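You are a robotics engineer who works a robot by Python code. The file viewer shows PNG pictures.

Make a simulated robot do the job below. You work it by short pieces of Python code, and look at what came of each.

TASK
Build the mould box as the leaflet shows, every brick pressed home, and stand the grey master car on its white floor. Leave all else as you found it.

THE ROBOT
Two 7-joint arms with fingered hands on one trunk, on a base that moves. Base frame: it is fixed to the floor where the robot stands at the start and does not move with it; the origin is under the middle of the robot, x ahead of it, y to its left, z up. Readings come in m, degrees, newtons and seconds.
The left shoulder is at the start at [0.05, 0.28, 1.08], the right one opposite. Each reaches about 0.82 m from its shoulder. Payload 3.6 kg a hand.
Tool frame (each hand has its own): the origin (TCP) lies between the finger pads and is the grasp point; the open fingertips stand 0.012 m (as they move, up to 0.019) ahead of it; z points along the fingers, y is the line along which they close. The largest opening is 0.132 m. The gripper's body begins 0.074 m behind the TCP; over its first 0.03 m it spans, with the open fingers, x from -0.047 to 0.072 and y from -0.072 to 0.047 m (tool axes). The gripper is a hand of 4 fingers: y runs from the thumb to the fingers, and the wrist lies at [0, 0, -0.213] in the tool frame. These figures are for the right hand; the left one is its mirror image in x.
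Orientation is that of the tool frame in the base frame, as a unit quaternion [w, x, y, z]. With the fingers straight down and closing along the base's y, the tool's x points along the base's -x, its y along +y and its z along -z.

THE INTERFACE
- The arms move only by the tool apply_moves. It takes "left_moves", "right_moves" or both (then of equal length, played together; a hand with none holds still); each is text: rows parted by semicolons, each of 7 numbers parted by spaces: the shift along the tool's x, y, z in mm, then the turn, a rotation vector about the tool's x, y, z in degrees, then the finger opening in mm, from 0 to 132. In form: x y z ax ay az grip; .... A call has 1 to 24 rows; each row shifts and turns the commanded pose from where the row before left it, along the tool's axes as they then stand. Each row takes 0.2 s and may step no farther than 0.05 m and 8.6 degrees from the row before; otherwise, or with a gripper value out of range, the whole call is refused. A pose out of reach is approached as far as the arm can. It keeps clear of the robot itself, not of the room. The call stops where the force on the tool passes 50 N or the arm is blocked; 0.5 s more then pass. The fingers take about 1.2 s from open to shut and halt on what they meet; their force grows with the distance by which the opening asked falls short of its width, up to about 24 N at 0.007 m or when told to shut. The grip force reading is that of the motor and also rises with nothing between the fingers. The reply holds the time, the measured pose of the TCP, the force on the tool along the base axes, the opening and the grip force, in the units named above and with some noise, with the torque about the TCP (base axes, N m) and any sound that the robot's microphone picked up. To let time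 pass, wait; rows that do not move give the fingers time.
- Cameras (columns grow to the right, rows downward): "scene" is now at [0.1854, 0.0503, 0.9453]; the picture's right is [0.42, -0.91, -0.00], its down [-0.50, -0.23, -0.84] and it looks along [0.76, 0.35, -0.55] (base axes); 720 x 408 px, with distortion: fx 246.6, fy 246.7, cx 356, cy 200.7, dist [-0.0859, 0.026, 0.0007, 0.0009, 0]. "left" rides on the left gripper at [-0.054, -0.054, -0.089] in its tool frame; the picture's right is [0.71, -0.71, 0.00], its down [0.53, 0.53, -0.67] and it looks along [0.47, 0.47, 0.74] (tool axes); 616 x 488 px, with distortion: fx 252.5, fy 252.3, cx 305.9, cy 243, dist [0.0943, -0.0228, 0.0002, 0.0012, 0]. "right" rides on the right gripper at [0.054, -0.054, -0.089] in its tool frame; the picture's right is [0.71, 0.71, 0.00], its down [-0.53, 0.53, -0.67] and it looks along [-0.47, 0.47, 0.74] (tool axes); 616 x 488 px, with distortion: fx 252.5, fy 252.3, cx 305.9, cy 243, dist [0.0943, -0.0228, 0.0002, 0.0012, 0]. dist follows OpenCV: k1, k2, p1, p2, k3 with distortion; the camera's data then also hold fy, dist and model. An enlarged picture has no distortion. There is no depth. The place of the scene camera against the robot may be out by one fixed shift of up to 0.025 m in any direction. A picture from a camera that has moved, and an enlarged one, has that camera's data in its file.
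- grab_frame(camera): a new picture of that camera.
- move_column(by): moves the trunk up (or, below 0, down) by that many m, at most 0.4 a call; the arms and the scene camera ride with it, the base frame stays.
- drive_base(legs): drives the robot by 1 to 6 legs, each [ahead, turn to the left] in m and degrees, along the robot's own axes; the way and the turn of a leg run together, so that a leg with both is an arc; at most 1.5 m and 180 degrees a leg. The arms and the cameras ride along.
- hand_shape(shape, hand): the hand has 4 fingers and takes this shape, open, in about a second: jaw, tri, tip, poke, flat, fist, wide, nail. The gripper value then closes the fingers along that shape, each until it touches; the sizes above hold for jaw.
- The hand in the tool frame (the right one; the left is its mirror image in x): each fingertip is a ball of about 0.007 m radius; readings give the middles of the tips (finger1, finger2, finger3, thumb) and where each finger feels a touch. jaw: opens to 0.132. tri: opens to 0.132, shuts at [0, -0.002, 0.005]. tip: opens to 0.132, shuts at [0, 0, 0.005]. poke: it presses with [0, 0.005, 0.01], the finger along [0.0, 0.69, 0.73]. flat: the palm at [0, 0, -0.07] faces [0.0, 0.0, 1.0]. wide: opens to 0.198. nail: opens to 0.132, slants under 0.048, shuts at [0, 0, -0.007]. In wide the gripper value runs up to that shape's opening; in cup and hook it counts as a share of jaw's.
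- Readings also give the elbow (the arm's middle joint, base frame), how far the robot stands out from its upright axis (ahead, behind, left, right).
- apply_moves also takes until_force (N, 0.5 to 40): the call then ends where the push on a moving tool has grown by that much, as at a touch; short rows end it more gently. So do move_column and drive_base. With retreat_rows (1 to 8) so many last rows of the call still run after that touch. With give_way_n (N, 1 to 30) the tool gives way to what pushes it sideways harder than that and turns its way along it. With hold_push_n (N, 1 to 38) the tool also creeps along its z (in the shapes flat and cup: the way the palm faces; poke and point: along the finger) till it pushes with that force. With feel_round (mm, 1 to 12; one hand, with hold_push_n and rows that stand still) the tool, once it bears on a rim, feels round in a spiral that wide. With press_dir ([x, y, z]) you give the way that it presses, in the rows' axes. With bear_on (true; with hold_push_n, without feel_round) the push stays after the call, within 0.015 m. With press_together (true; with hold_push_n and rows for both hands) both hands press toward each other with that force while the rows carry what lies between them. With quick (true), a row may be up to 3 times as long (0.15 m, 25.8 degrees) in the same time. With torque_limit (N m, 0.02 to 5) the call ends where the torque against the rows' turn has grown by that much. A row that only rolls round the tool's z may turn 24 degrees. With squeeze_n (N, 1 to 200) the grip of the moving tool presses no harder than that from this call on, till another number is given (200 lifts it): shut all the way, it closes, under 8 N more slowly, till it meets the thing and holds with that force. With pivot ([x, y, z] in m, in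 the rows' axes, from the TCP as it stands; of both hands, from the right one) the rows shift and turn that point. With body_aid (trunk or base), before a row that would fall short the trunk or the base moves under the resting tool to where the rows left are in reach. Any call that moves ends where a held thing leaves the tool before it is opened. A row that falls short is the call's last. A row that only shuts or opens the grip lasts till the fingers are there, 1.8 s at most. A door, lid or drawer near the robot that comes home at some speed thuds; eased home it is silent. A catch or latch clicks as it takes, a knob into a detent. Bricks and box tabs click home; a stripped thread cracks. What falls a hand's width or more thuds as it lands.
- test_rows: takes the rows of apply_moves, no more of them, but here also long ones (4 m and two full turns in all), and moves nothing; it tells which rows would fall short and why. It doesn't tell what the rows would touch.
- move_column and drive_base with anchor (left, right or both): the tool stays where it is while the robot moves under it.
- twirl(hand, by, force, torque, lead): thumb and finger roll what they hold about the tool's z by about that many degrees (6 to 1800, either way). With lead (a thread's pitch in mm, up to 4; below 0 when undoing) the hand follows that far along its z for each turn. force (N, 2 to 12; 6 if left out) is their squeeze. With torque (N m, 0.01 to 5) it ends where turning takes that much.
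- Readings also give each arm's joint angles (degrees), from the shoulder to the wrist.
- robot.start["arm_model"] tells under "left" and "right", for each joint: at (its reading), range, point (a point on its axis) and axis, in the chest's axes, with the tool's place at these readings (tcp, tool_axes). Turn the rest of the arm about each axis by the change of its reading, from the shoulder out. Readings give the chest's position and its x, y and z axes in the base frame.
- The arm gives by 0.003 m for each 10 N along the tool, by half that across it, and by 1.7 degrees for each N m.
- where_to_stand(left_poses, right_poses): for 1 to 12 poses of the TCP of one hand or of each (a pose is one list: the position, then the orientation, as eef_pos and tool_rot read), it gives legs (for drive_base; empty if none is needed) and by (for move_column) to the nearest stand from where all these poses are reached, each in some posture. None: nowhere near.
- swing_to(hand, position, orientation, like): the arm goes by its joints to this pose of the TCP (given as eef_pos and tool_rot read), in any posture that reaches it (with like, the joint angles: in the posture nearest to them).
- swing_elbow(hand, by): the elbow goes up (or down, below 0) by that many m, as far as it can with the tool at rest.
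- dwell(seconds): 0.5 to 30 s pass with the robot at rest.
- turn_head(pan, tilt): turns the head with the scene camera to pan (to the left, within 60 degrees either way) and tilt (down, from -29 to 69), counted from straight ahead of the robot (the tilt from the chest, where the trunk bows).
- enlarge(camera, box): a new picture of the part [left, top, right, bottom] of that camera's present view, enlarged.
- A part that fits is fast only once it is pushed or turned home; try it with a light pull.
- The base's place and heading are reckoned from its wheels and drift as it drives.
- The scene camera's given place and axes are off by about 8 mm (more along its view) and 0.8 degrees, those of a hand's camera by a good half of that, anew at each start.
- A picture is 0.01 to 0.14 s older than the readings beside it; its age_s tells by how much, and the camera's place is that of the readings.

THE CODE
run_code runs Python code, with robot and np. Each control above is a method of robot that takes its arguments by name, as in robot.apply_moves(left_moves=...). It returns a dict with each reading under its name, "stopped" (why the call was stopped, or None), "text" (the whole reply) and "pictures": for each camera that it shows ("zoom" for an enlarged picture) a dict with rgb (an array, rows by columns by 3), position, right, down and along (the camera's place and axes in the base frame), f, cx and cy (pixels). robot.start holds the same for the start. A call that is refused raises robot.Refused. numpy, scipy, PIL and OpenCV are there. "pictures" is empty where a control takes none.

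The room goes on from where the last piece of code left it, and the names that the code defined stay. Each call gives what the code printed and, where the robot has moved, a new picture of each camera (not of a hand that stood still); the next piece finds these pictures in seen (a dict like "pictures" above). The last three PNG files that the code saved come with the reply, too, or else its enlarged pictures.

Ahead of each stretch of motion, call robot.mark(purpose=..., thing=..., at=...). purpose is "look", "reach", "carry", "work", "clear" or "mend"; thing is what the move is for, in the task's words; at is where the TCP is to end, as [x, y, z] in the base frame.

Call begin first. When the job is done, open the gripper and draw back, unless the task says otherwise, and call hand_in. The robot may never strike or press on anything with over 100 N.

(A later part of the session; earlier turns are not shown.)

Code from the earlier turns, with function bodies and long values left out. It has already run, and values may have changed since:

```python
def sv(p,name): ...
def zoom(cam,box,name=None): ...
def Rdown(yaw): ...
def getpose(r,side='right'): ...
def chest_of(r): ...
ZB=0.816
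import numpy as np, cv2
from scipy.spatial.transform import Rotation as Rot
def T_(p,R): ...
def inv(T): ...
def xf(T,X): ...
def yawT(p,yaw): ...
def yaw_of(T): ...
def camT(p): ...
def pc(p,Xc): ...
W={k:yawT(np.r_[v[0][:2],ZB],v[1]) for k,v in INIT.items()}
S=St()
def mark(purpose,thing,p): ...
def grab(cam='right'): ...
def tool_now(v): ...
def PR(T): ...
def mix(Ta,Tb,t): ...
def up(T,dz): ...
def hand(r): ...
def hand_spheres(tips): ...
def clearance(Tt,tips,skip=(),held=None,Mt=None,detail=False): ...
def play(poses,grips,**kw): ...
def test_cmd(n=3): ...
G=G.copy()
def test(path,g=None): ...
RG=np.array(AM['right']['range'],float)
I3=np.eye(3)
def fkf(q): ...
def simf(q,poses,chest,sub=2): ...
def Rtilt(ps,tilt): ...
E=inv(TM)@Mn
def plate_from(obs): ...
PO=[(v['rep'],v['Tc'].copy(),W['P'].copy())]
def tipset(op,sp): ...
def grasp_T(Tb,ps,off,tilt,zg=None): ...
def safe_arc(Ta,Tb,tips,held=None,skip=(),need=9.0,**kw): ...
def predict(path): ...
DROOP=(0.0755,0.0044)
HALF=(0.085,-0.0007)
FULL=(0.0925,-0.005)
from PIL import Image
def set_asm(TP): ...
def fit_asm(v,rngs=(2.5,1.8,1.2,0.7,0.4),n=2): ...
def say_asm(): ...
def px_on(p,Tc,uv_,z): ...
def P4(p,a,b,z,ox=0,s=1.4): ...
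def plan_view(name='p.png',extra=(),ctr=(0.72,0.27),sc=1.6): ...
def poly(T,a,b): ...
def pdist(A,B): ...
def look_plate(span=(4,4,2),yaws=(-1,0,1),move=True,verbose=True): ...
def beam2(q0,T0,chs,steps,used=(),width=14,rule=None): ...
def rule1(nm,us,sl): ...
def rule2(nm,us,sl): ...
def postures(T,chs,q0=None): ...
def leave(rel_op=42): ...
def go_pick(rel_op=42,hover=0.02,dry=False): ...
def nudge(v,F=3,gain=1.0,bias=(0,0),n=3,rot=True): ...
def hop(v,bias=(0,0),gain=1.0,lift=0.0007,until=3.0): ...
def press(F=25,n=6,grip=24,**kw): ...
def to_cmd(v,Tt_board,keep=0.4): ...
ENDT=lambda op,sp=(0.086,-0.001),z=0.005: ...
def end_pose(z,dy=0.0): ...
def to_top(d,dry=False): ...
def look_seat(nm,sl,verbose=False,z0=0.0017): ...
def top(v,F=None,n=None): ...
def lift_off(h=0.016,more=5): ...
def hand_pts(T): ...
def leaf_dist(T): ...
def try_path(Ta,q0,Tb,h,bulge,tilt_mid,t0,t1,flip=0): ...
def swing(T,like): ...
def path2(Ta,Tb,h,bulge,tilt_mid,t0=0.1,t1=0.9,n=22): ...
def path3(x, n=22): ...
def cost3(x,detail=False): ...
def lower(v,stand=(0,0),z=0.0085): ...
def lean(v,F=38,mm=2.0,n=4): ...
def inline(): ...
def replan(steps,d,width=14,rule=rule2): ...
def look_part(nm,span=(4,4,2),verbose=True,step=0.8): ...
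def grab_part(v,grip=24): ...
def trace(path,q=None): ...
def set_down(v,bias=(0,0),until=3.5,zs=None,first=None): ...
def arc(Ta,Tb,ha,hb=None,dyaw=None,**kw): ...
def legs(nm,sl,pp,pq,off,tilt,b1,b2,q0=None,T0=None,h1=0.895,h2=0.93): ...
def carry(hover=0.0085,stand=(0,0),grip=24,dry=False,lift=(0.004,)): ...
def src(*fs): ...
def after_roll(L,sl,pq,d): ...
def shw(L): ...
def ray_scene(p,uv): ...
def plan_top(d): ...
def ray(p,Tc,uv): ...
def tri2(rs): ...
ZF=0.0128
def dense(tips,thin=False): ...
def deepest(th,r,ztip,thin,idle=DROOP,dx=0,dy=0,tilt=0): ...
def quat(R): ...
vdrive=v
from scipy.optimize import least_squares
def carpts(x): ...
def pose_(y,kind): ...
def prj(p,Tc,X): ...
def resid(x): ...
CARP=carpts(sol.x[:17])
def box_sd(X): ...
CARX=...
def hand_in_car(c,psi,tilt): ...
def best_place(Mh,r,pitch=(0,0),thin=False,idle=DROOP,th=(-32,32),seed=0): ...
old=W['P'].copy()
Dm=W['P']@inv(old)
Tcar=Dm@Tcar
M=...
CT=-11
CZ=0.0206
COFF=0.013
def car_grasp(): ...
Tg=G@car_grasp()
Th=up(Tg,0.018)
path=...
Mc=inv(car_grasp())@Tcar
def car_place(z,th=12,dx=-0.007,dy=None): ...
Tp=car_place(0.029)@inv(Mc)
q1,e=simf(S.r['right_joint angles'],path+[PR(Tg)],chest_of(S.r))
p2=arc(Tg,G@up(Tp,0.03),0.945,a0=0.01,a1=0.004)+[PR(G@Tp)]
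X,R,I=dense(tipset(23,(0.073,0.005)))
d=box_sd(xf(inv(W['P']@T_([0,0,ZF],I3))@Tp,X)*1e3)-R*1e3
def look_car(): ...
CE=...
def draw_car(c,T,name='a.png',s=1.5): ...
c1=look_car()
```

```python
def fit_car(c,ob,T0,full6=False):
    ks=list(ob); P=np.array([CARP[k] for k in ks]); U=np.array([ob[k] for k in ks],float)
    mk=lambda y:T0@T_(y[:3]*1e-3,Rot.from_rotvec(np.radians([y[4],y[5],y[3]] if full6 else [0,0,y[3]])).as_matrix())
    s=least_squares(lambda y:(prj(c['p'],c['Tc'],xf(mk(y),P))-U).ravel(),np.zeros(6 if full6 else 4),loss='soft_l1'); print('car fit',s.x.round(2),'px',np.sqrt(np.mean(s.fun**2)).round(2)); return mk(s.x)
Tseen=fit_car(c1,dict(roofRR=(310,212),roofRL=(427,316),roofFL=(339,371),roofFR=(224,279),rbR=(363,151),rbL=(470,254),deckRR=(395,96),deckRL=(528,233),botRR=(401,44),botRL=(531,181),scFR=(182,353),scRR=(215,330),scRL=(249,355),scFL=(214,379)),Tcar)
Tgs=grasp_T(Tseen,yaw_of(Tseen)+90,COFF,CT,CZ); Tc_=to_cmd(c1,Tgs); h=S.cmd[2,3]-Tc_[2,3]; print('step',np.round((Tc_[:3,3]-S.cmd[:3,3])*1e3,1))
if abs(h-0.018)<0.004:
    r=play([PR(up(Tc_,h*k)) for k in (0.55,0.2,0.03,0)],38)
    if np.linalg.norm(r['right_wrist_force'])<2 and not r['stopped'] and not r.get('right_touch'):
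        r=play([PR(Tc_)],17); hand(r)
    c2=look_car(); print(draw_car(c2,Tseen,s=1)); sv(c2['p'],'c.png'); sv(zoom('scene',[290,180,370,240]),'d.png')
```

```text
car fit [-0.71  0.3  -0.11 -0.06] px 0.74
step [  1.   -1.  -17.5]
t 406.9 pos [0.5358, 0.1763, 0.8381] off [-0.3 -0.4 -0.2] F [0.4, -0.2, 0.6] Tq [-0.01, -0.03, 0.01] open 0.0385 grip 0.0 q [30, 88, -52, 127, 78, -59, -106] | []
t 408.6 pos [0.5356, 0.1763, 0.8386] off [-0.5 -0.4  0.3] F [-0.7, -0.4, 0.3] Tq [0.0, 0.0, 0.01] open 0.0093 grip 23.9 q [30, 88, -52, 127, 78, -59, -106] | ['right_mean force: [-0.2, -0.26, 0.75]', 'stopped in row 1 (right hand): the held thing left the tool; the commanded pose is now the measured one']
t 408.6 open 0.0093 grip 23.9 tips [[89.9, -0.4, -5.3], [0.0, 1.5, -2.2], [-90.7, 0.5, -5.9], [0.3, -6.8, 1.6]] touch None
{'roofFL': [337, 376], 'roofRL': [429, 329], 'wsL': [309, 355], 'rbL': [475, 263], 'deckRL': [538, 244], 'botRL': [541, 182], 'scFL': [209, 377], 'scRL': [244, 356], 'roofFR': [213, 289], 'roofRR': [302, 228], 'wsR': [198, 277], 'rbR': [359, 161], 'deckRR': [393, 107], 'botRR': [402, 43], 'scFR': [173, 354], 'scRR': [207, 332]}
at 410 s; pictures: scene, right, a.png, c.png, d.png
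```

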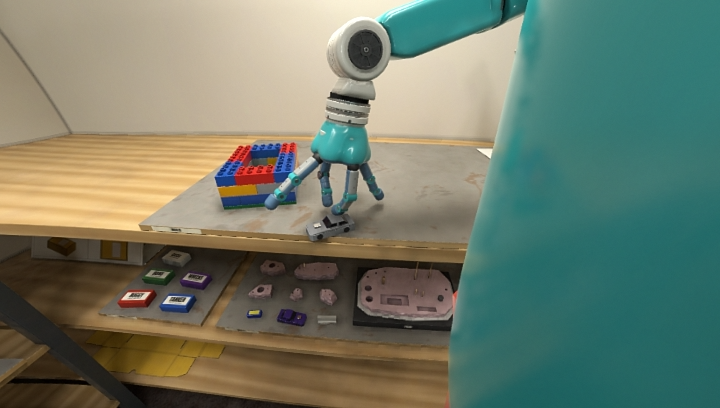

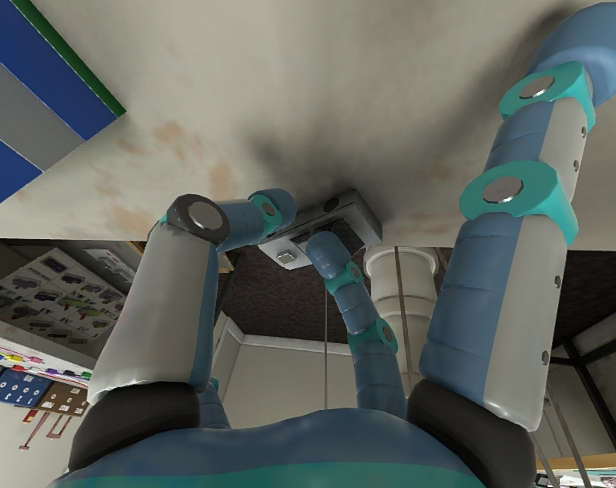

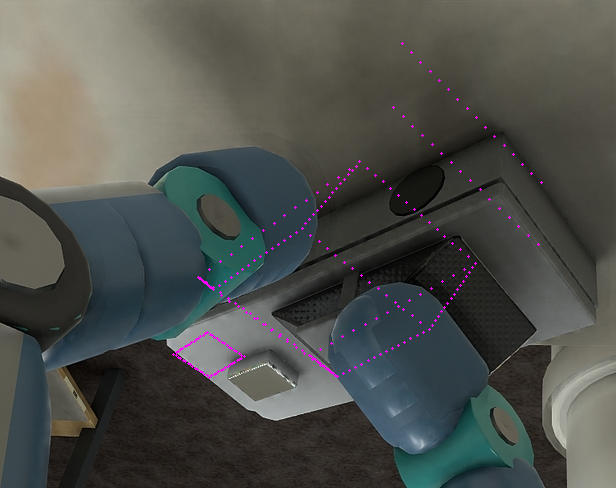

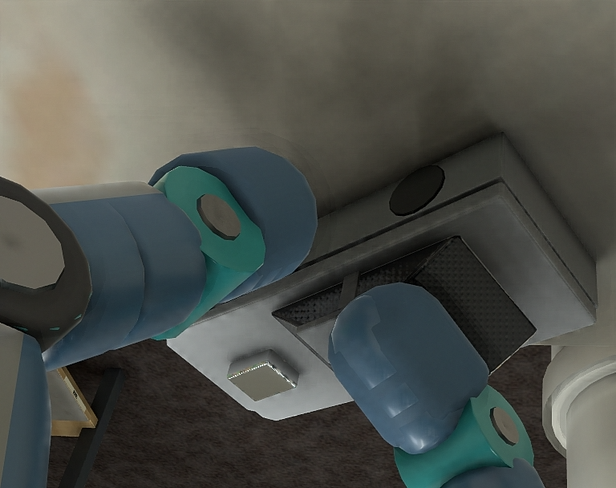

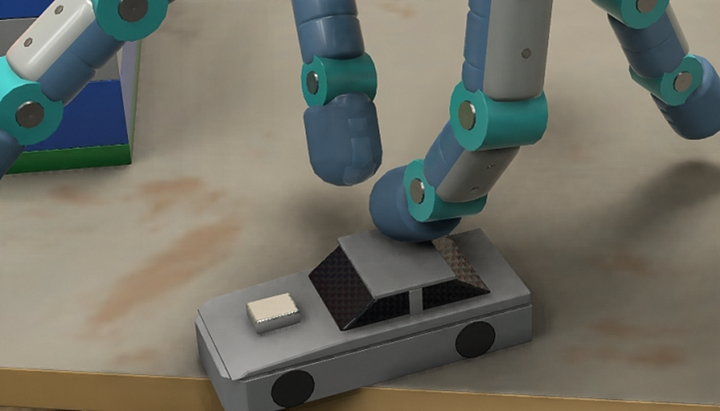

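```python
g=robot.grab_frame(camera='right'); print(g.keys()); print(g['text'][:900])
print(S.r['text'])
t=robot.test_rows(right_moves='0 0 0 0 0 0 17'); print(t['text'])
```

```text
dict_keys(['stopped', 'text', 'taken', 'pictures'])
taken
time: 408.6
left_eef_pos: [-0.2016, 0.2978, 1.0487]
left_tool_rot: [-0.001, -0.682, 0.732, -0.001]
left_wrist_force: [0.5, 0.0, -0.4]
left_mean force: [0.19, 0.05, -0.2]
left_wrist_torque: [0.0, 0.03, -0.03]
left_opening: 0.132
left_grip_force: 0.1
left_shape: jaw
left_fingertips: [[-0.073, 0.0009, 0.0043], [-0.0005, 0.0725, 0.0051], [0.0734, 0.0003, 0.0047], [0.0003, -0.0733, 0.005]]
left_joint angles: [53.2, 79.4, -30.1, 113.5, -83.2, 107.3, -43.7]
left_elbow: [-0.3947, 0.0986, 1.1785]
right_eef_pos: [0.5356, 0.1763, 0.8386]
right_tool_rot: [-0.025, 0.961, -0.257, -0.095]
right_wrist_force: [-0.7, -0.4, 0.3]
right_mean force: [-0.2, -0.26, 0.75]
right_wrist_torque: [0.0, 0.0, 0.01]
right_opening: 0.0093
right_grip_force: 23.9
right_shape: tip
right_fingertips: [[0.0899, -0.0004, -0.0053], [0.0, 0.0015, -0.0022], [-0.0907, 0.0005, -0.0059], [0.0003, -0.0068, 0.0016]]
right_joint angles: [29.8, 88.3, -52.2, 127.3, 77.9, -59.1, -106.4]
right_elbow: [0.7423, -0.0487, 1.1544]
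right joints allow a turn about the tool's z of: [280.0, -60.0]
trunk travel left (down, up): [-0.439, 0.237]
robot x, y, heading: [0.1514, -0.1228, 85.9]
stands out: [0.475, 0.25, 0.631, 0.655]
chest position: [0.1508, -0.1162, 1.1611]
chest axes: [[0.0706, 0.9972, -0.0247], [-0.9975, 0.0706, -0.0001], [0.0017, 0.0247, 0.9997]]
head pan, tilt: [-59.9, 29.9]
stopped in row 1 (right hand): the held thing left the tool; the commanded pose is now the measured one
every row is in reach
right fingertips at the last pose, as now bent (base frame): [[0.615, 0.132, 0.825], [0.531, 0.168, 0.836], [0.456, 0.223, 0.866], [0.543, 0.19, 0.833]]
at 410 s; pictures: scene
```

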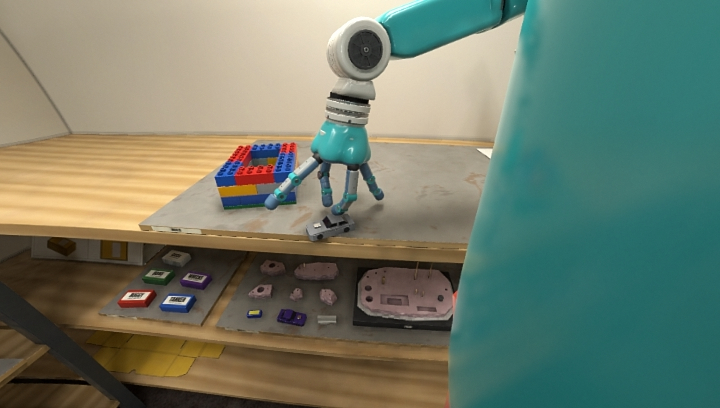

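```python
S.cmd=T_(*getpose(S.r)); S.cmd[:3,3]=test_cmd() if False else S.cmd[:3,3]
T2=fit_car(c2,dict(rbR=(459,235),rbL=(537,337),deckRR=(498,181),botRR=(501,132),deckRL=(596,327),wsR=(271,313),scFR=(228,377),scRR=(267,362),scRL=(296,386),scFL=(256,401)),Tseen,full6=True)
print(T2[:3,3].round(4),yaw_of(T2))
# board edge from the hand picture
pf=c2['full']; ze=zoom('right',[0,200,200,300]); ze2=zoom('right',[370,200,470,280])
sv(ze,'c.png'); sv(ze2,'d.png')
tipsB=xf(inv(G),np.array([[0.615,0.132,0.825],[0.531,0.168,0.836],[0.456,0.223,0.866],[0.543,0.19,0.833]]))
print('tips in car',xf(inv(T2),tipsB).round(4)*1e3); print('tips in tool',xf(inv(G@tool_now(c2)),xf(G,tipsB)).round(4)*1e3)
print('tool in old car frame',xf(inv(Tseen)@tool_now(c2),np.array([[0,0,0.005]]))*1e3)
c3=look_car(); zz=zoom('scene',[315,192,360,232]); sv(zz,'e.png')
```

```text
car fit [ 1.22 15.67 -1.98 -7.83  2.71  0.95] px 3.21
[0.527  0.1802 0.8139] 141.345398497434
tips in car [[-103.6  -29.8   14.2]
 [ -15.4   -6.5   25.9]
 [  77.    -2.8   57.5]
 [ -11.4  -31.3   24.1]]
tips in tool [[ 92.4   1.1  -4.3]
 [  1.3  11.6   2.4]
 [-95.2   1.1  -9.1]
 [  1.3 -13.5   5.5]]
tool in old car frame [[-12.8112  -1.4885  21.5929]]
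at 410 s; pictures: c.png, d.png, e.png
```

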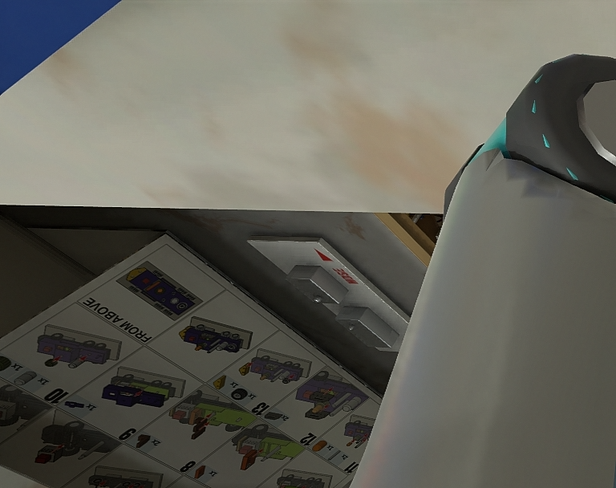

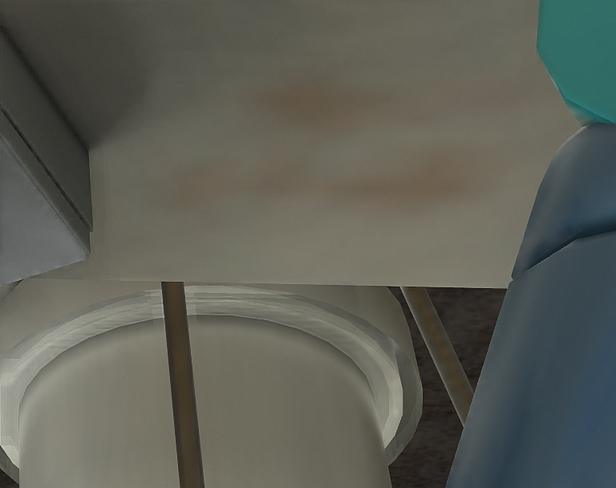

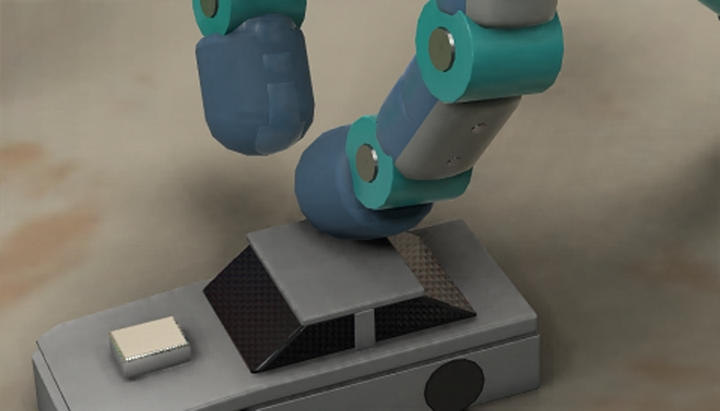

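```python
def fit_planar(c,ob,T0):
    ks=list(ob); P=np.array([CARP[k] for k in ks]); U=np.array([ob[k] for k in ks],float)
    mk=lambda y:T0@yawT([y[0]*1e-3,y[1]*1e-3,0],y[2])
    s=least_squares(lambda y:(prj(c['p'],c['Tc'],xf(mk(y),P))-U).ravel(),np.zeros(3),loss='soft_l1'); print(s.x.round(2),dict(zip(ks,s.fun.reshape(-1,2).round().tolist()))); return mk(s.x)
T2=fit_planar(c2,dict(rbR=(459,235),rbL=(537,337),deckRR=(498,181),botRR=(501,132),deckRL=(596,327),wsR=(271,313),scFR=(228,377),scRR=(267,362),scRL=(296,386),scFL=(256,401)),Tseen)
print(draw_car(c3,T2,s=1)); sv(c3['p'],'c.png')
Ea=px_on(ze,c2['Tc'],(0,205),ZB); Eb=px_on(ze2,c2['Tc'],(512,288),ZB); de=(Eb-Ea)/np.linalg.norm(Eb-Ea); nin=np.array([-de[1],de[0],0]); nin*=np.sign(nin[0])
print('edge',Ea.round(4),Eb.round(4),'car middle inside by',round((T2[:3,3]-Ea)@nin*1e3,1),'corners',np.round((xf(T2,CARX[CARX[:,2]==0]*1e-3)-Ea)@nin*1e3,1), T2[:3,3].round(4),yaw_of(T2))
```

```text
[-0.31 13.73 -8.07] {'rbR': [-1.0, -1.0], 'rbL': [3.0, -5.0], 'deckRR': [5.0, 11.0], 'botRR': [3.0, -6.0], 'deckRL': [6.0, -5.0], 'wsR': [-2.0, 3.0], 'scFR': [-3.0, 5.0], 'scRR': [-2.0, 4.0], 'scRL': [-1.0, 5.0], 'scFL': [-2.0, 4.0]}
{'roofFL': [390, 420], 'roofRL': [491, 388], 'wsL': [357, 394], 'rbL': [540, 332], 'deckRL': [601, 321], 'botRL': [600, 261], 'scFL': [255, 405], 'scRL': [296, 391], 'roofFR': [295, 332], 'roofRR': [400, 289], 'wsR': [270, 315], 'rbR': [459, 233], 'deckRR': [503, 191], 'botRR': [505, 126], 'scFR': [226, 382], 'scRR': [267, 366]}
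edge [0.4264 0.4008 0.816 ] [0.5424 0.1037 0.816 ] car middle inside by 15.9 corners [ 19.7 -11.  -12.3  45.4   8.1  13.4] [0.5293 0.181  0.8159] 141.08773977947862
at 410 s; pictures: a.png, c.png
```

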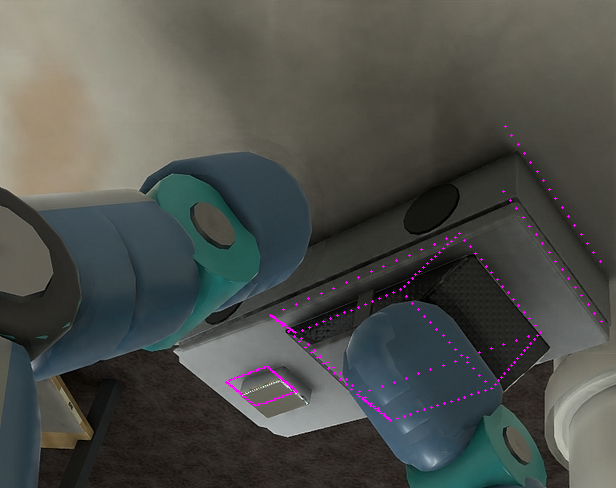

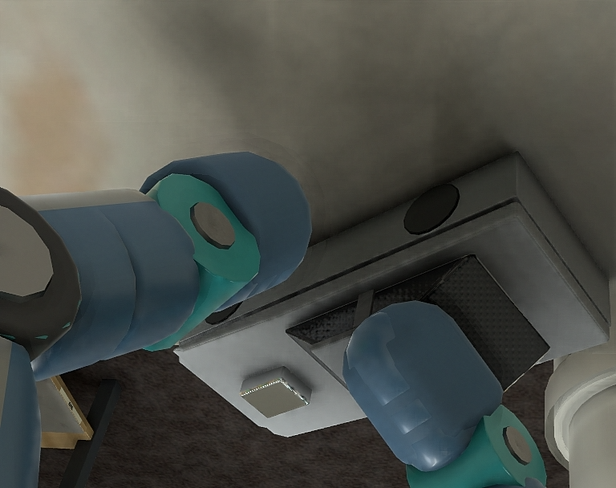

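```python
ob3=dict(rbR=(473,254),rbL=(549,348),deckRR=(517,204),botRR=(516,151),deckRL=(611,336),wsR=(286,331),scFR=(241,396),scRR=(281,381),scRL=(307,404),scFL=(268,419))
T3=fit_planar(c3,ob3,T2); T3f=fit_car(c3,ob3,T3,full6=True)
print('car middle inside by',round((T3[:3,3]-Ea)@nin*1e3,1),'corners',np.round((xf(T3,CARX[CARX[:,2]==0]*1e-3)-Ea)@nin*1e3,1), T3[:3,3].round(4),yaw_of(T3))
print('tips in car',xf(inv(T3),tipsB).round(4)*1e3, 'inside',(tipsB-Ea)@nin*1e3)
c4=look_car(); print(np.abs(c4['p']['rgb'].astype(int)-c3['p']['rgb']).mean())
sv(zoom('scene',[290,195,370,250]),'d.png'); draw_car(c3,T3,s=1)
```

```text
[0.41 4.16 0.02] {'rbR': [-1.0, -1.0], 'rbL': [2.0, 0.0], 'deckRR': [-1.0, 9.0], 'botRR': [1.0, -3.0], 'deckRL': [-0.0, 3.0], 'wsR': [-1.0, 0.0], 'scFR': [-1.0, -0.0], 'scRR': [-0.0, -1.0], 'scRL': [2.0, 1.0], 'scFL': [1.0, -0.0]}
car fit [ 0.77  0.6  -0.72 -0.55 -0.04 -0.91] px 2.21
car middle inside by 12.1 corners [ 15.9 -14.8 -16.1  41.6   4.3   9.5] [0.5264 0.1781 0.8159] 141.10377948689924
tips in car [[-102.4  -32.9   12.8]
 [ -14.    -9.7   23.8]
 [  79.    -7.1   53.8]
 [ -10.   -34.5   20.8]] inside [ 91.4989  27.5008 -20.9479  46.9657]
11.817196038251366
at 410 s; pictures: d.png, a.png
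```

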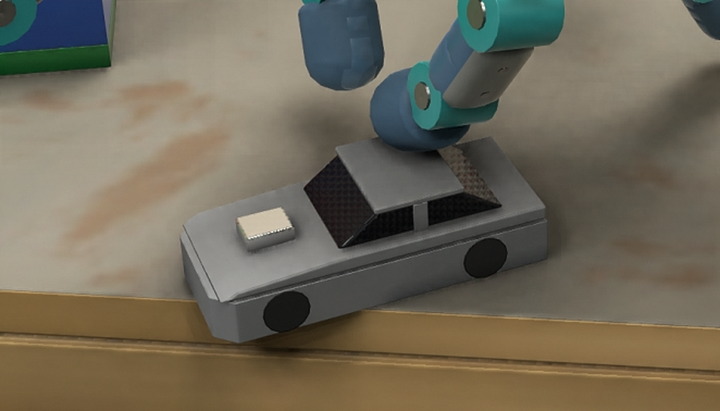

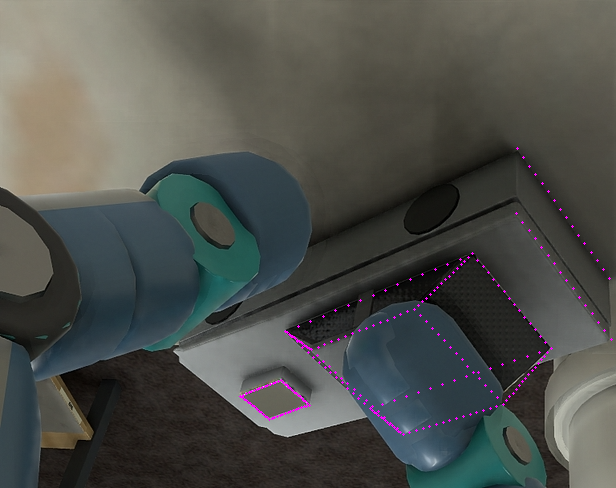

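```python
Tcar=yawT([T3[0,3],T3[1,3],ZB],yaw_of(T3)); CZ=0.0193; COFF=0.012
Tg=G@car_grasp(); Th=up(Tg,0.017); T0=S.cmd.copy(); yin=-T0[:3,1]
def sh(T,d,z): T=up(T,z); T[:3,3]+=yin*d; return T
T1=sh(T0,0.004,0.016)
path=[PR(sh(T0,0.002,0.004)),PR(sh(T0,0.004,0.010)),PR(T1),PR(mix(T1,up(Th,0.002),0.45)),PR(mix(T1,up(Th,0.001),0.85)),PR(Th)]
mark('mend','grey master car',Tg[:3,3])
r=play(path,[17,17,17,38,38,38]); hand(r)
c5=look_car(); print(draw_car(c5,Tcar,s=1)); sv(c5['p'],'c.png'); sv(zoom('scene',[290,190,370,245]),'d.png')
```

```text
t 411.5 pos [0.5246, 0.1618, 0.8517] off [ 0.4  0.9 -1.8] F [-0.2, -0.2, 0.7] Tq [0.0, 0.02, -0.01] open 0.0376 grip 0.2 q [29, 91, -51, 134, 74, -60, -92] | ['heard: thud']
t 411.5 open 0.0376 grip 0.2 tips [[89.7, 0.5, -4.3], [0.5, 25.8, 5.4], [-95.4, -0.2, -9.8], [-0.7, -25.7, 4.9]] touch None
{'roofFL': [333, 374], 'roofRL': [423, 323], 'wsL': [306, 357], 'rbL': [467, 260], 'deckRL': [527, 240], 'botRL': [529, 185], 'scFL': [208, 380], 'scRL': [242, 358], 'roofFR': [216, 285], 'roofRR': [303, 221], 'wsR': [200, 277], 'rbR': [358, 157], 'deckRR': [390, 103], 'botRR': [398, 46], 'scFR': [174, 356], 'scRR': [208, 333]}
at 412 s; pictures: scene, right, a.png, c.png, d.png
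```

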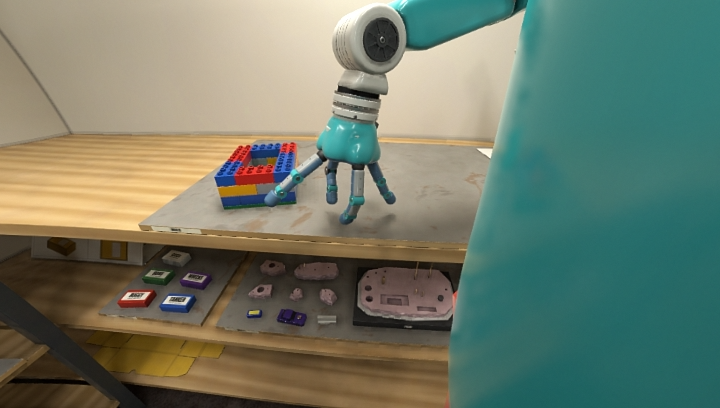

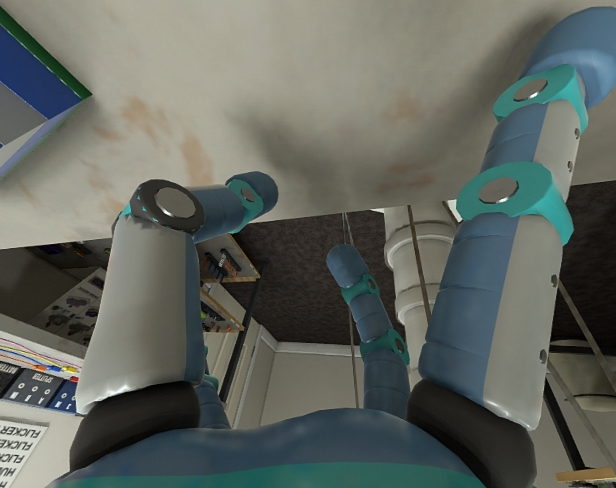

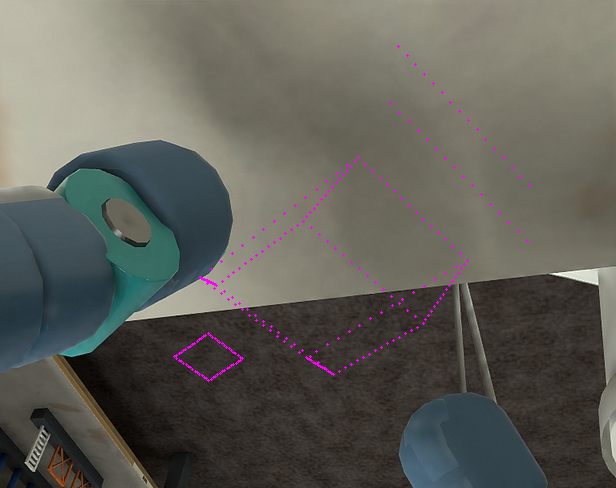

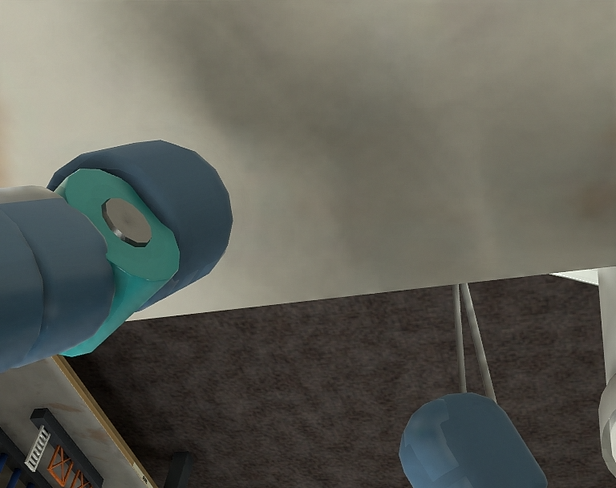

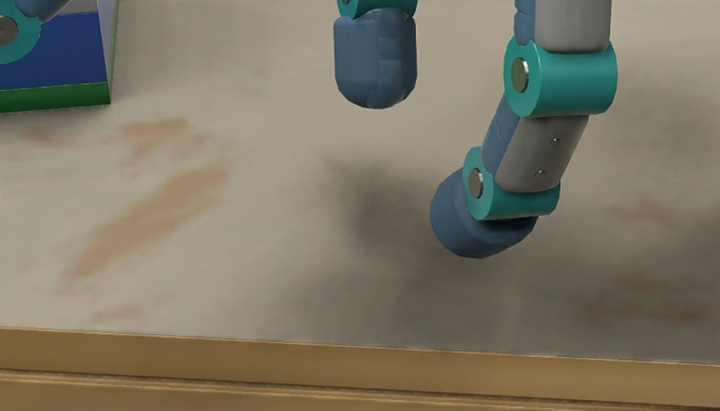

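```python
sv(zoom('scene',[0,200,460,408]),'c.png'); sv(zoom('right',[190,195,450,400]),'d.png'); sv(grab('left'),'e.png')
```

```text
at 412 s; pictures: c.png, d.png, e.png
```

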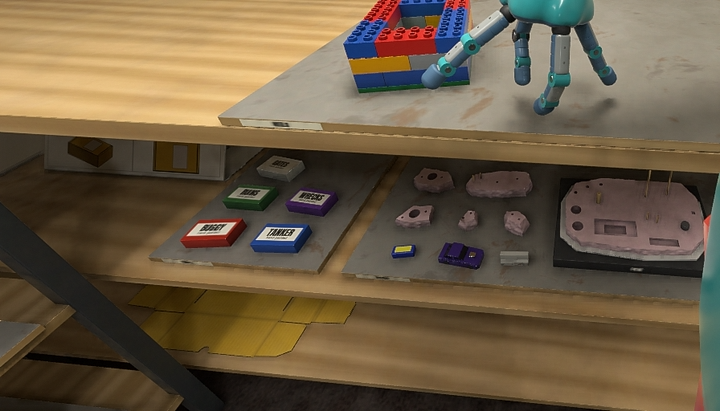

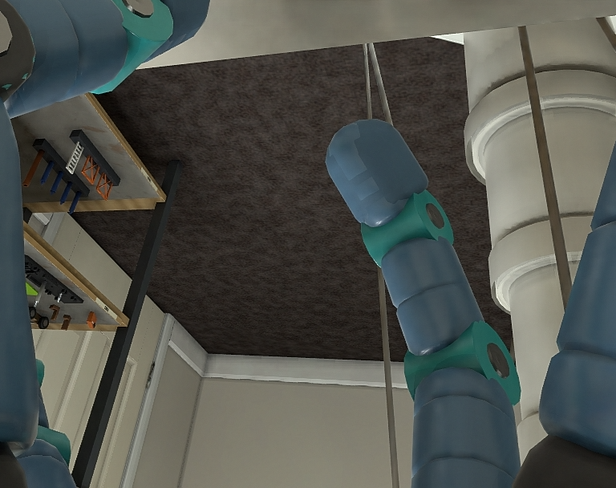

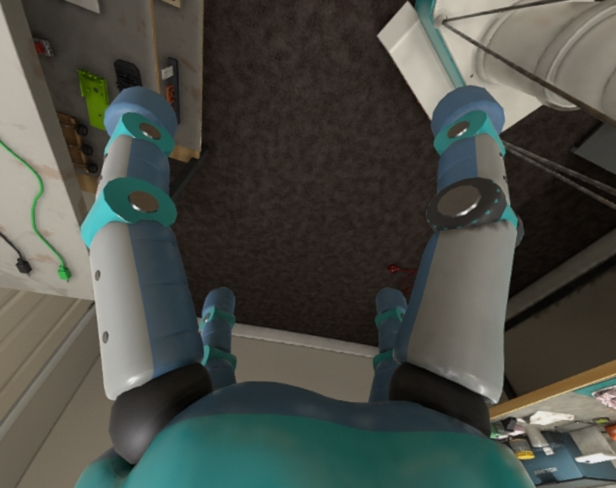

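```python
mark('mend','grey master car',S.cmd[:3,3])
r=robot.turn_head(pan=-45,tilt=69); S.r=r
p=grab('scene'); print(p['position'],p['along'],p['right'],p['down'])
```

```text
[ 0.2082 -0.0008  0.977 ] [ 0.2735  0.2373 -0.9322] [ 0.6563 -0.7545  0.0004] [-0.7032 -0.6119 -0.3621]
at 413 s; pictures: scene
```

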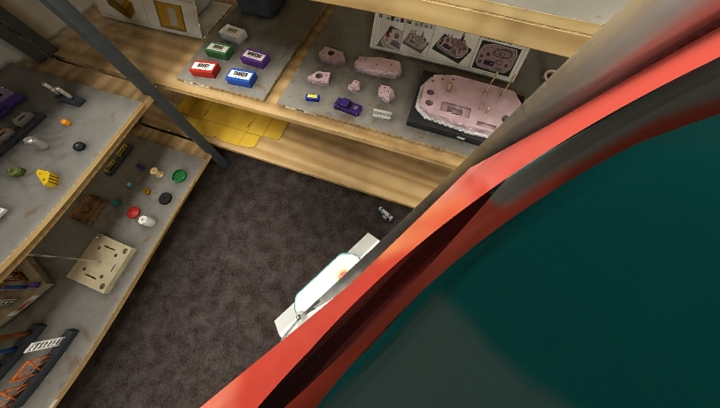

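```python
zf=zoom('scene',[355,195,415,232]); sv(zf,'c.png')
zg_=zoom('scene',[260,150,470,290]); sv(zg_,'d.png')
print(px_on(zf,camT(zf),(360,205),0.012), zf['f'])
print(S.r['stands out'],S.r['robot x, y, heading'],S.r['trunk travel left (down, up)'])
print(robot.start['text'][:3000])
```

```text
[0.5275 0.1172 0.012 ] 2731.3
[0.475, 0.253, 0.631, 0.657] [0.1514, -0.1228, 85.8] [-0.439, 0.237]
time: 0.0
left_eef_pos: [0.3947, 0.3804, 0.9719]
left_tool_rot: [0.0, 0.0, 1.0, 0.0]
left_wrist_force: [0.0, -0.1, -0.8]
left_wrist_torque: [0.03, 0.02, -0.02]
left_opening: 0.132
left_grip_force: 0.0
left_shape: jaw
left_fingertips: [[-0.073, 0.0009, 0.0043], [-0.0005, 0.0725, 0.0051], [0.0734, 0.0003, 0.0047], [0.0003, -0.0733, 0.005]]
left_joint angles: [55.6, 81.6, -28.4, 114.9, -80.6, 108.0, -42.5]
left_elbow: [0.1888, 0.5599, 1.0944]
right_eef_pos: [0.4172, -0.0213, 0.9968]
right_tool_rot: [0.0, -0.001, 1.0, 0.0]
right_wrist_force: [-0.5, 0.4, -0.2]
right_wrist_torque: [-0.01, -0.01, -0.02]
right_opening: 0.1317
right_grip_force: 0.0
right_shape: jaw
right_fingertips: [[0.072, 0.0, 0.0054], [-0.0002, 0.0714, 0.005], [-0.071, 0.0007, 0.0041], [0.0, -0.0735, 0.0048]]
right_joint angles: [93.3, 26.0, -53.5, 92.0, 93.0, -109.4, -4.5]
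right_elbow: [0.3651, -0.2886, 1.1132]
trunk travel left (down, up): [-0.35, 0.326]
robot x, y, heading: [0.003, -0.0047, -0.1]
stands out: [0.498, 0.25, 0.632, 0.359]
chest position: [0.0147, 0.0012, 1.0737]
chest axes: [[0.998, 0.0, -0.0635], [0.0, 1.0, -0.0001], [0.0635, 0.0001, 0.998]]
head pan, tilt: [25.0, 33.3]
at 413 s; pictures: c.png, d.png
```

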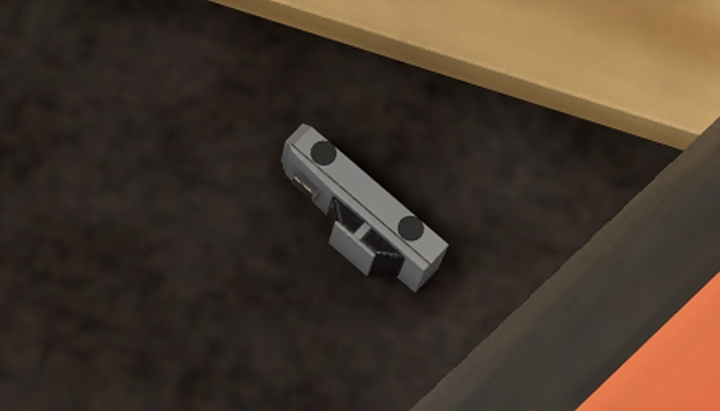

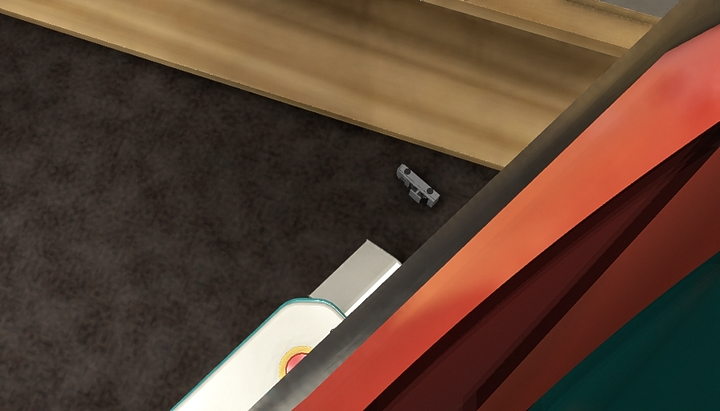

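```python
def undist(p,cam):
    K,D={'scene':(np.array([[246.6,0,356],[0,246.7,200.7],[0,0,1]]),np.array([-0.0859,0.026,0.0007,0.0009,0])),'hand':(np.array([[252.5,0,305.9],[0,252.3,243],[0,0,1]]),np.array([0.0943,-0.0228,0.0002,0.0012,0]))}[cam]
    h,w=p['rgb'].shape[:2]; s=1.6; K2=np.array([[K[0,0]*s,0,K[0,2]*s],[0,K[0,0]*s,K[1,2]*s],[0,0,1]])
    m1,m2=cv2.initUndistortRectifyMap(K,D,None,K2,(int(w*s),int(h*s)),cv2.CV_32FC1)
    return dict(p,rgb=cv2.remap(p['rgb'],m1,m2,cv2.INTER_CUBIC),f=K2[0,0],cx=K2[0,2],cy=K2[1,2])
def bright(im,g=0.65): return (255*(im/255.)**g).astype(np.uint8)
def svq(im,name): Image.fromarray(im).quantize(256,dither=0).save(name)
PA=undist(robot.start['pictures']['scene'],'scene'); PB=undist(robot.start['pictures']['right'],'hand'); PC=undist(grab('scene'),'scene'); PL=undist(grab('left'),'hand')
svq(bright(PA['rgb']),'c.png'); svq(bright(PB['rgb']),'d.png'); svq(bright(PC['rgb']),'e.png')
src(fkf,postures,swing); print(RG); print(robot.start['arm_model']['right'])
```

```text
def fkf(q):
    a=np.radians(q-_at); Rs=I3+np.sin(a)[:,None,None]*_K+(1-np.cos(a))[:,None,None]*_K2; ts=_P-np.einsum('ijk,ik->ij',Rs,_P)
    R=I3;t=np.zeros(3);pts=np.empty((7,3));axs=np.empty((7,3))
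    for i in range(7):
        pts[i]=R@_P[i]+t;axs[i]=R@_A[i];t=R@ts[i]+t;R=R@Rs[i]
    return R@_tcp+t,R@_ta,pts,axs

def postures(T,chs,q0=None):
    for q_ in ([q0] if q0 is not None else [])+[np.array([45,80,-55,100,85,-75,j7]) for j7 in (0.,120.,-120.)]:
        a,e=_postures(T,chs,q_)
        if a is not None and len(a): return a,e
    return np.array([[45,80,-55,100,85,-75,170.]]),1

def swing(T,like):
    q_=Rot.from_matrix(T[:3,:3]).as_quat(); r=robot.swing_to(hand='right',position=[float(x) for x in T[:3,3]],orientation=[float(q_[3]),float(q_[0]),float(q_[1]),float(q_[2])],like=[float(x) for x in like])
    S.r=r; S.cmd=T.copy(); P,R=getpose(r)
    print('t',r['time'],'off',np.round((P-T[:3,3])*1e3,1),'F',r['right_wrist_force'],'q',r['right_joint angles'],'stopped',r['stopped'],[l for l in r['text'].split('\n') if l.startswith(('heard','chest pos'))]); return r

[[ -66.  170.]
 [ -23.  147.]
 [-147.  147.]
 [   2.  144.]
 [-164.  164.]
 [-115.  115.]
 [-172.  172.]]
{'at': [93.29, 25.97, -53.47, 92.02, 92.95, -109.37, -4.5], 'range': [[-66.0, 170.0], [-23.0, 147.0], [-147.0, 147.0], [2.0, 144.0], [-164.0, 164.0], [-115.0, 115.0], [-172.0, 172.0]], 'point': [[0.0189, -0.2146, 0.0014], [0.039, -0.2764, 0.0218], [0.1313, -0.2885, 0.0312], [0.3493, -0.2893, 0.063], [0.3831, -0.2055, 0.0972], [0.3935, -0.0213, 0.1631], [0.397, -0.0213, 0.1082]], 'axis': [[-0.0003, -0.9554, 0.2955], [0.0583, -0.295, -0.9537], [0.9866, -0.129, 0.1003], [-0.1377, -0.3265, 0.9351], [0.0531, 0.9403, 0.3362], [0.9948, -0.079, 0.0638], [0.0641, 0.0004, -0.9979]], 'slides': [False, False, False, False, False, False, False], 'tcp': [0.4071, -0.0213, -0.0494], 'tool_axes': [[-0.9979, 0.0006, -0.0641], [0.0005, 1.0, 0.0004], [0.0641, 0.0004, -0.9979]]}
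at 413 s; pictures: c.png, d.png, e.png
```

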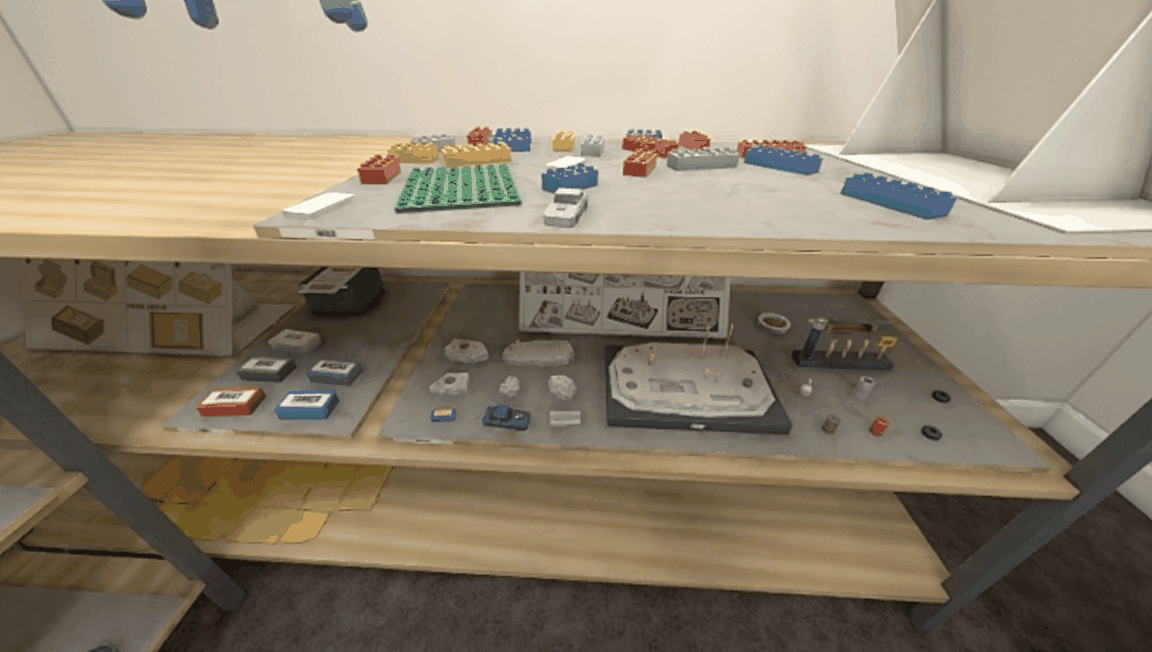

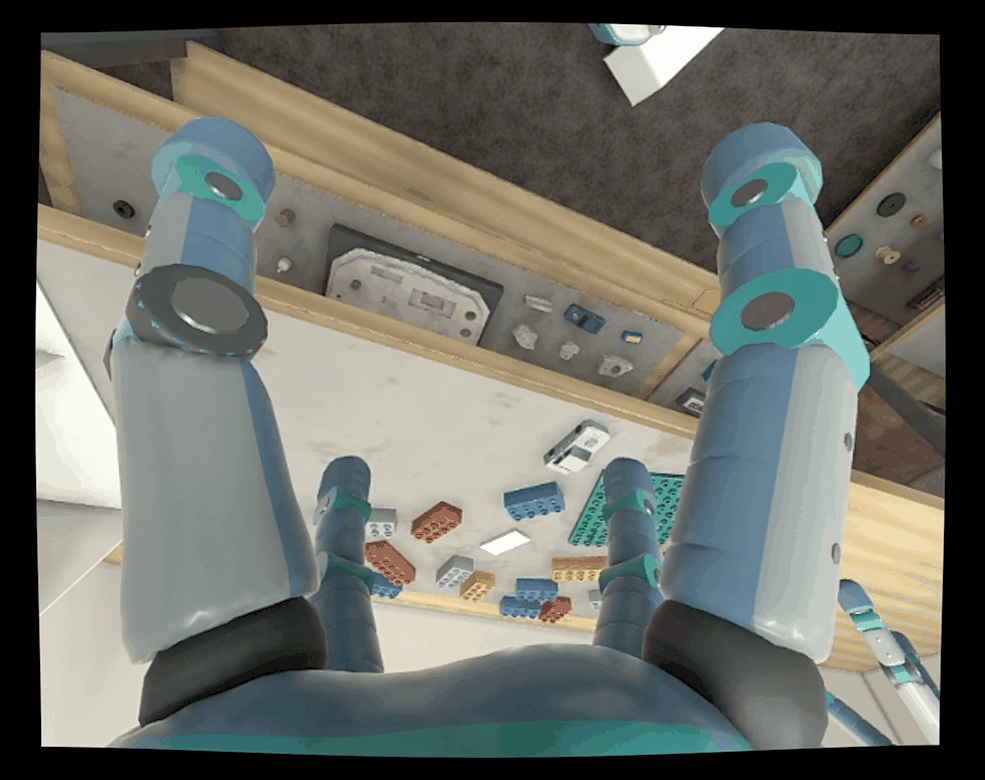

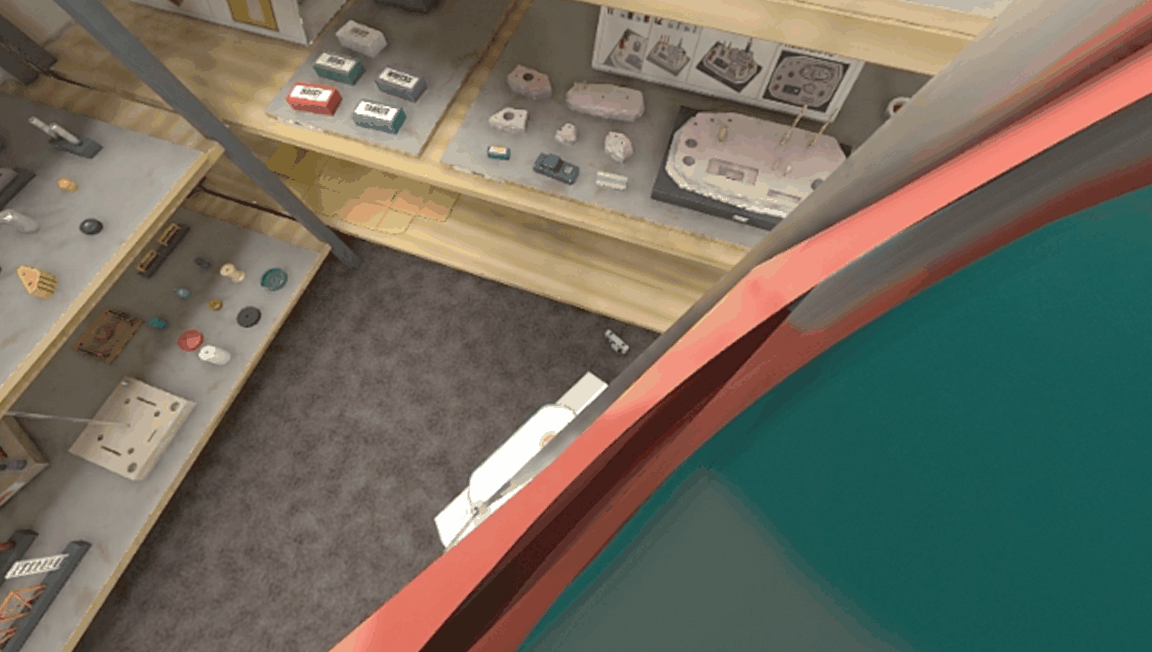

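```python
def R_(p,uv): return ray(p,camT(p),uv)
def plane_of(p,a,b): o,d1=R_(p,a); _,d2=R_(p,b); n=np.cross(d1,d2); n/=np.linalg.norm(n); return n,n@o
EaB,EbB=xf(G,np.array([Ea,Eb])); ut=(EaB-EbB)/np.linalg.norm(EaB-EbB); nt=np.array([ut[1],-ut[0],0]); print('table edge',EaB.round(3),EbB.round(3),'n',nt.round(3),'offset',(nt@EaB).round(3))
def line_nz(pl):
    A=np.array([[n@nt,n[2]] for n,c in pl]); b=np.array([c-(n@ut)*0.0 for n,c in pl]); return np.linalg.lstsq(A,b,rcond=None)[0].round(3),[round(float(n@ut),3) for n,c in pl]
low=[plane_of(PA,(230,560),(945,602)),plane_of(PB,(188,40),(715,272)),plane_of(PC,(352,238),(660,334))]
print('low shelf',line_nz(low),line_nz(low[:2]),line_nz(low[1:]))
for name,pl in (('low',low),('mid',[plane_of(PA,(390,463),(1075,498)),plane_of(PC,(300,147),(715,285))]),('top',[plane_of(PA,(0,258),(1150,288))])):
    print(name,'height if flush',[round((c-(n@nt)*(nt@EaB))/n[2],3) for n,c in pl])
def onz(p,uv,z): return px_on(p,camT(p),uv,z)
f1=onz(PA,(920,634),0); print('right leg foot',f1.round(3),(nt@f1).round(3)); print('other leg foot',onz(PA,(232,611),0).round(3),onz(PC,(354,268),0).round(3))
for z in (0.08,0.12,0.16): print('front unit low edge',z,onz(PC,(330,248),z).round(3),onz(PC,(85,650),z).round(3))
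for z in (0.4,0.45,0.5): print('front unit mid edge',z,onz(PC,(222,148),z).round(3),onz(PC,(0,412),z).round(3))
def rob(x,y,h): return yawT([x,y,0],h)
Rn=rob(*S.r['robot x, y, heading']); R0=rob(0.003,-0.0047,-0.1)
def inrob(Rb,p,uv): o,d=R_(p,uv); return xf(inv(Rb),o[None])[0],Rb[:3,:3].T@d
for ub,uc in (((633,106),(590,372)),((605,57),(607,384))): print('base corner',tri2([inrob(R0,PB,ub),inrob(Rn,PC,uc)]))
for z in (0.05,0.1,0.15): print(z,[xf(inv(Rn),onz(PC,uv,z)[None])[0].round(3) for uv in ((590,372),(607,384),(435,520),(445,548))],[xf(inv(R0),onz(PB,uv,z)[None])[0].round(3) for uv in ((633,106),(605,57),(662,86),(722,28))])
svq(bright(PL['rgb']),'c.png')
```

```text
table edge [0.41  0.39  0.812] [0.531 0.095 0.812] n [0.925 0.38  0.   ] offset 0.527
low shelf (array([0.5  , 0.228]), [0.006, 0.015, 0.001]) (array([0.5 , 0.23]), [0.006, 0.015]) (array([0.501, 0.226]), [0.015, 0.001])
low height if flush [np.float64(0.166), np.float64(0.11), np.float64(0.161)]
mid height if flush [np.float64(0.476), np.float64(0.436)]
top height if flush [np.float64(0.778)]
right leg foot [ 0.761 -0.445  0.   ] 0.534
other leg foot [0.209 0.829 0.   ] [0.219 0.809 0.   ]
front unit low edge 0.08 [0.214 0.838 0.08 ] [-0.605  0.474  0.08 ]
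front unit low edge 0.12 [0.213 0.8   0.12 ] [-0.568  0.453  0.12 ]
front unit low edge 0.16 [0.213 0.763 0.16 ] [-0.532  0.432  0.16 ]
front unit mid edge 0.4 [0.211 0.872 0.4  ] [-0.266  0.672  0.4  ]
front unit mid edge 0.45 [0.211 0.797 0.45 ] [-0.225  0.614  0.45 ]
front unit mid edge 0.5 [0.211 0.721 0.5  ] [-0.184  0.556  0.5  ]
base corner (array([ 0.2387, -0.0372,  0.8123]), np.float64(0.10094959608918748))
base corner (array([ 0.2321, -0.052 ,  0.7514]), np.float64(0.0981346896247599))
0.05 [array([ 0.254, -0.244,  0.05 ]), array([ 0.205, -0.252,  0.05 ]), array([0.262, 0.216, 0.05 ]), array([0.206, 0.234, 0.05 ])] [array([0.236, 0.233, 0.05 ]), array([0.232, 0.124, 0.05 ]), array([0.176, 0.246, 0.05 ]), array([0.05 , 0.245, 0.05 ])]
0.1 [array([ 0.247, -0.234,  0.1  ]), array([ 0.201, -0.241,  0.1  ]), array([0.254, 0.202, 0.1  ]), array([0.202, 0.219, 0.1  ])] [array([0.242, 0.219, 0.1  ]), array([0.239, 0.115, 0.1  ]), array([0.185, 0.23 , 0.1  ]), array([0.065, 0.23 , 0.1  ])]
0.15 [array([ 0.24 , -0.223,  0.15 ]), array([ 0.196, -0.23 ,  0.15 ]), array([0.247, 0.188, 0.15 ]), array([0.197, 0.203, 0.15 ])] [array([0.248, 0.204, 0.15 ]), array([0.245, 0.105, 0.15 ]), array([0.194, 0.215, 0.15 ]), array([0.08 , 0.215, 0.15 ])]
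at 413 s; pictures: c.png
```

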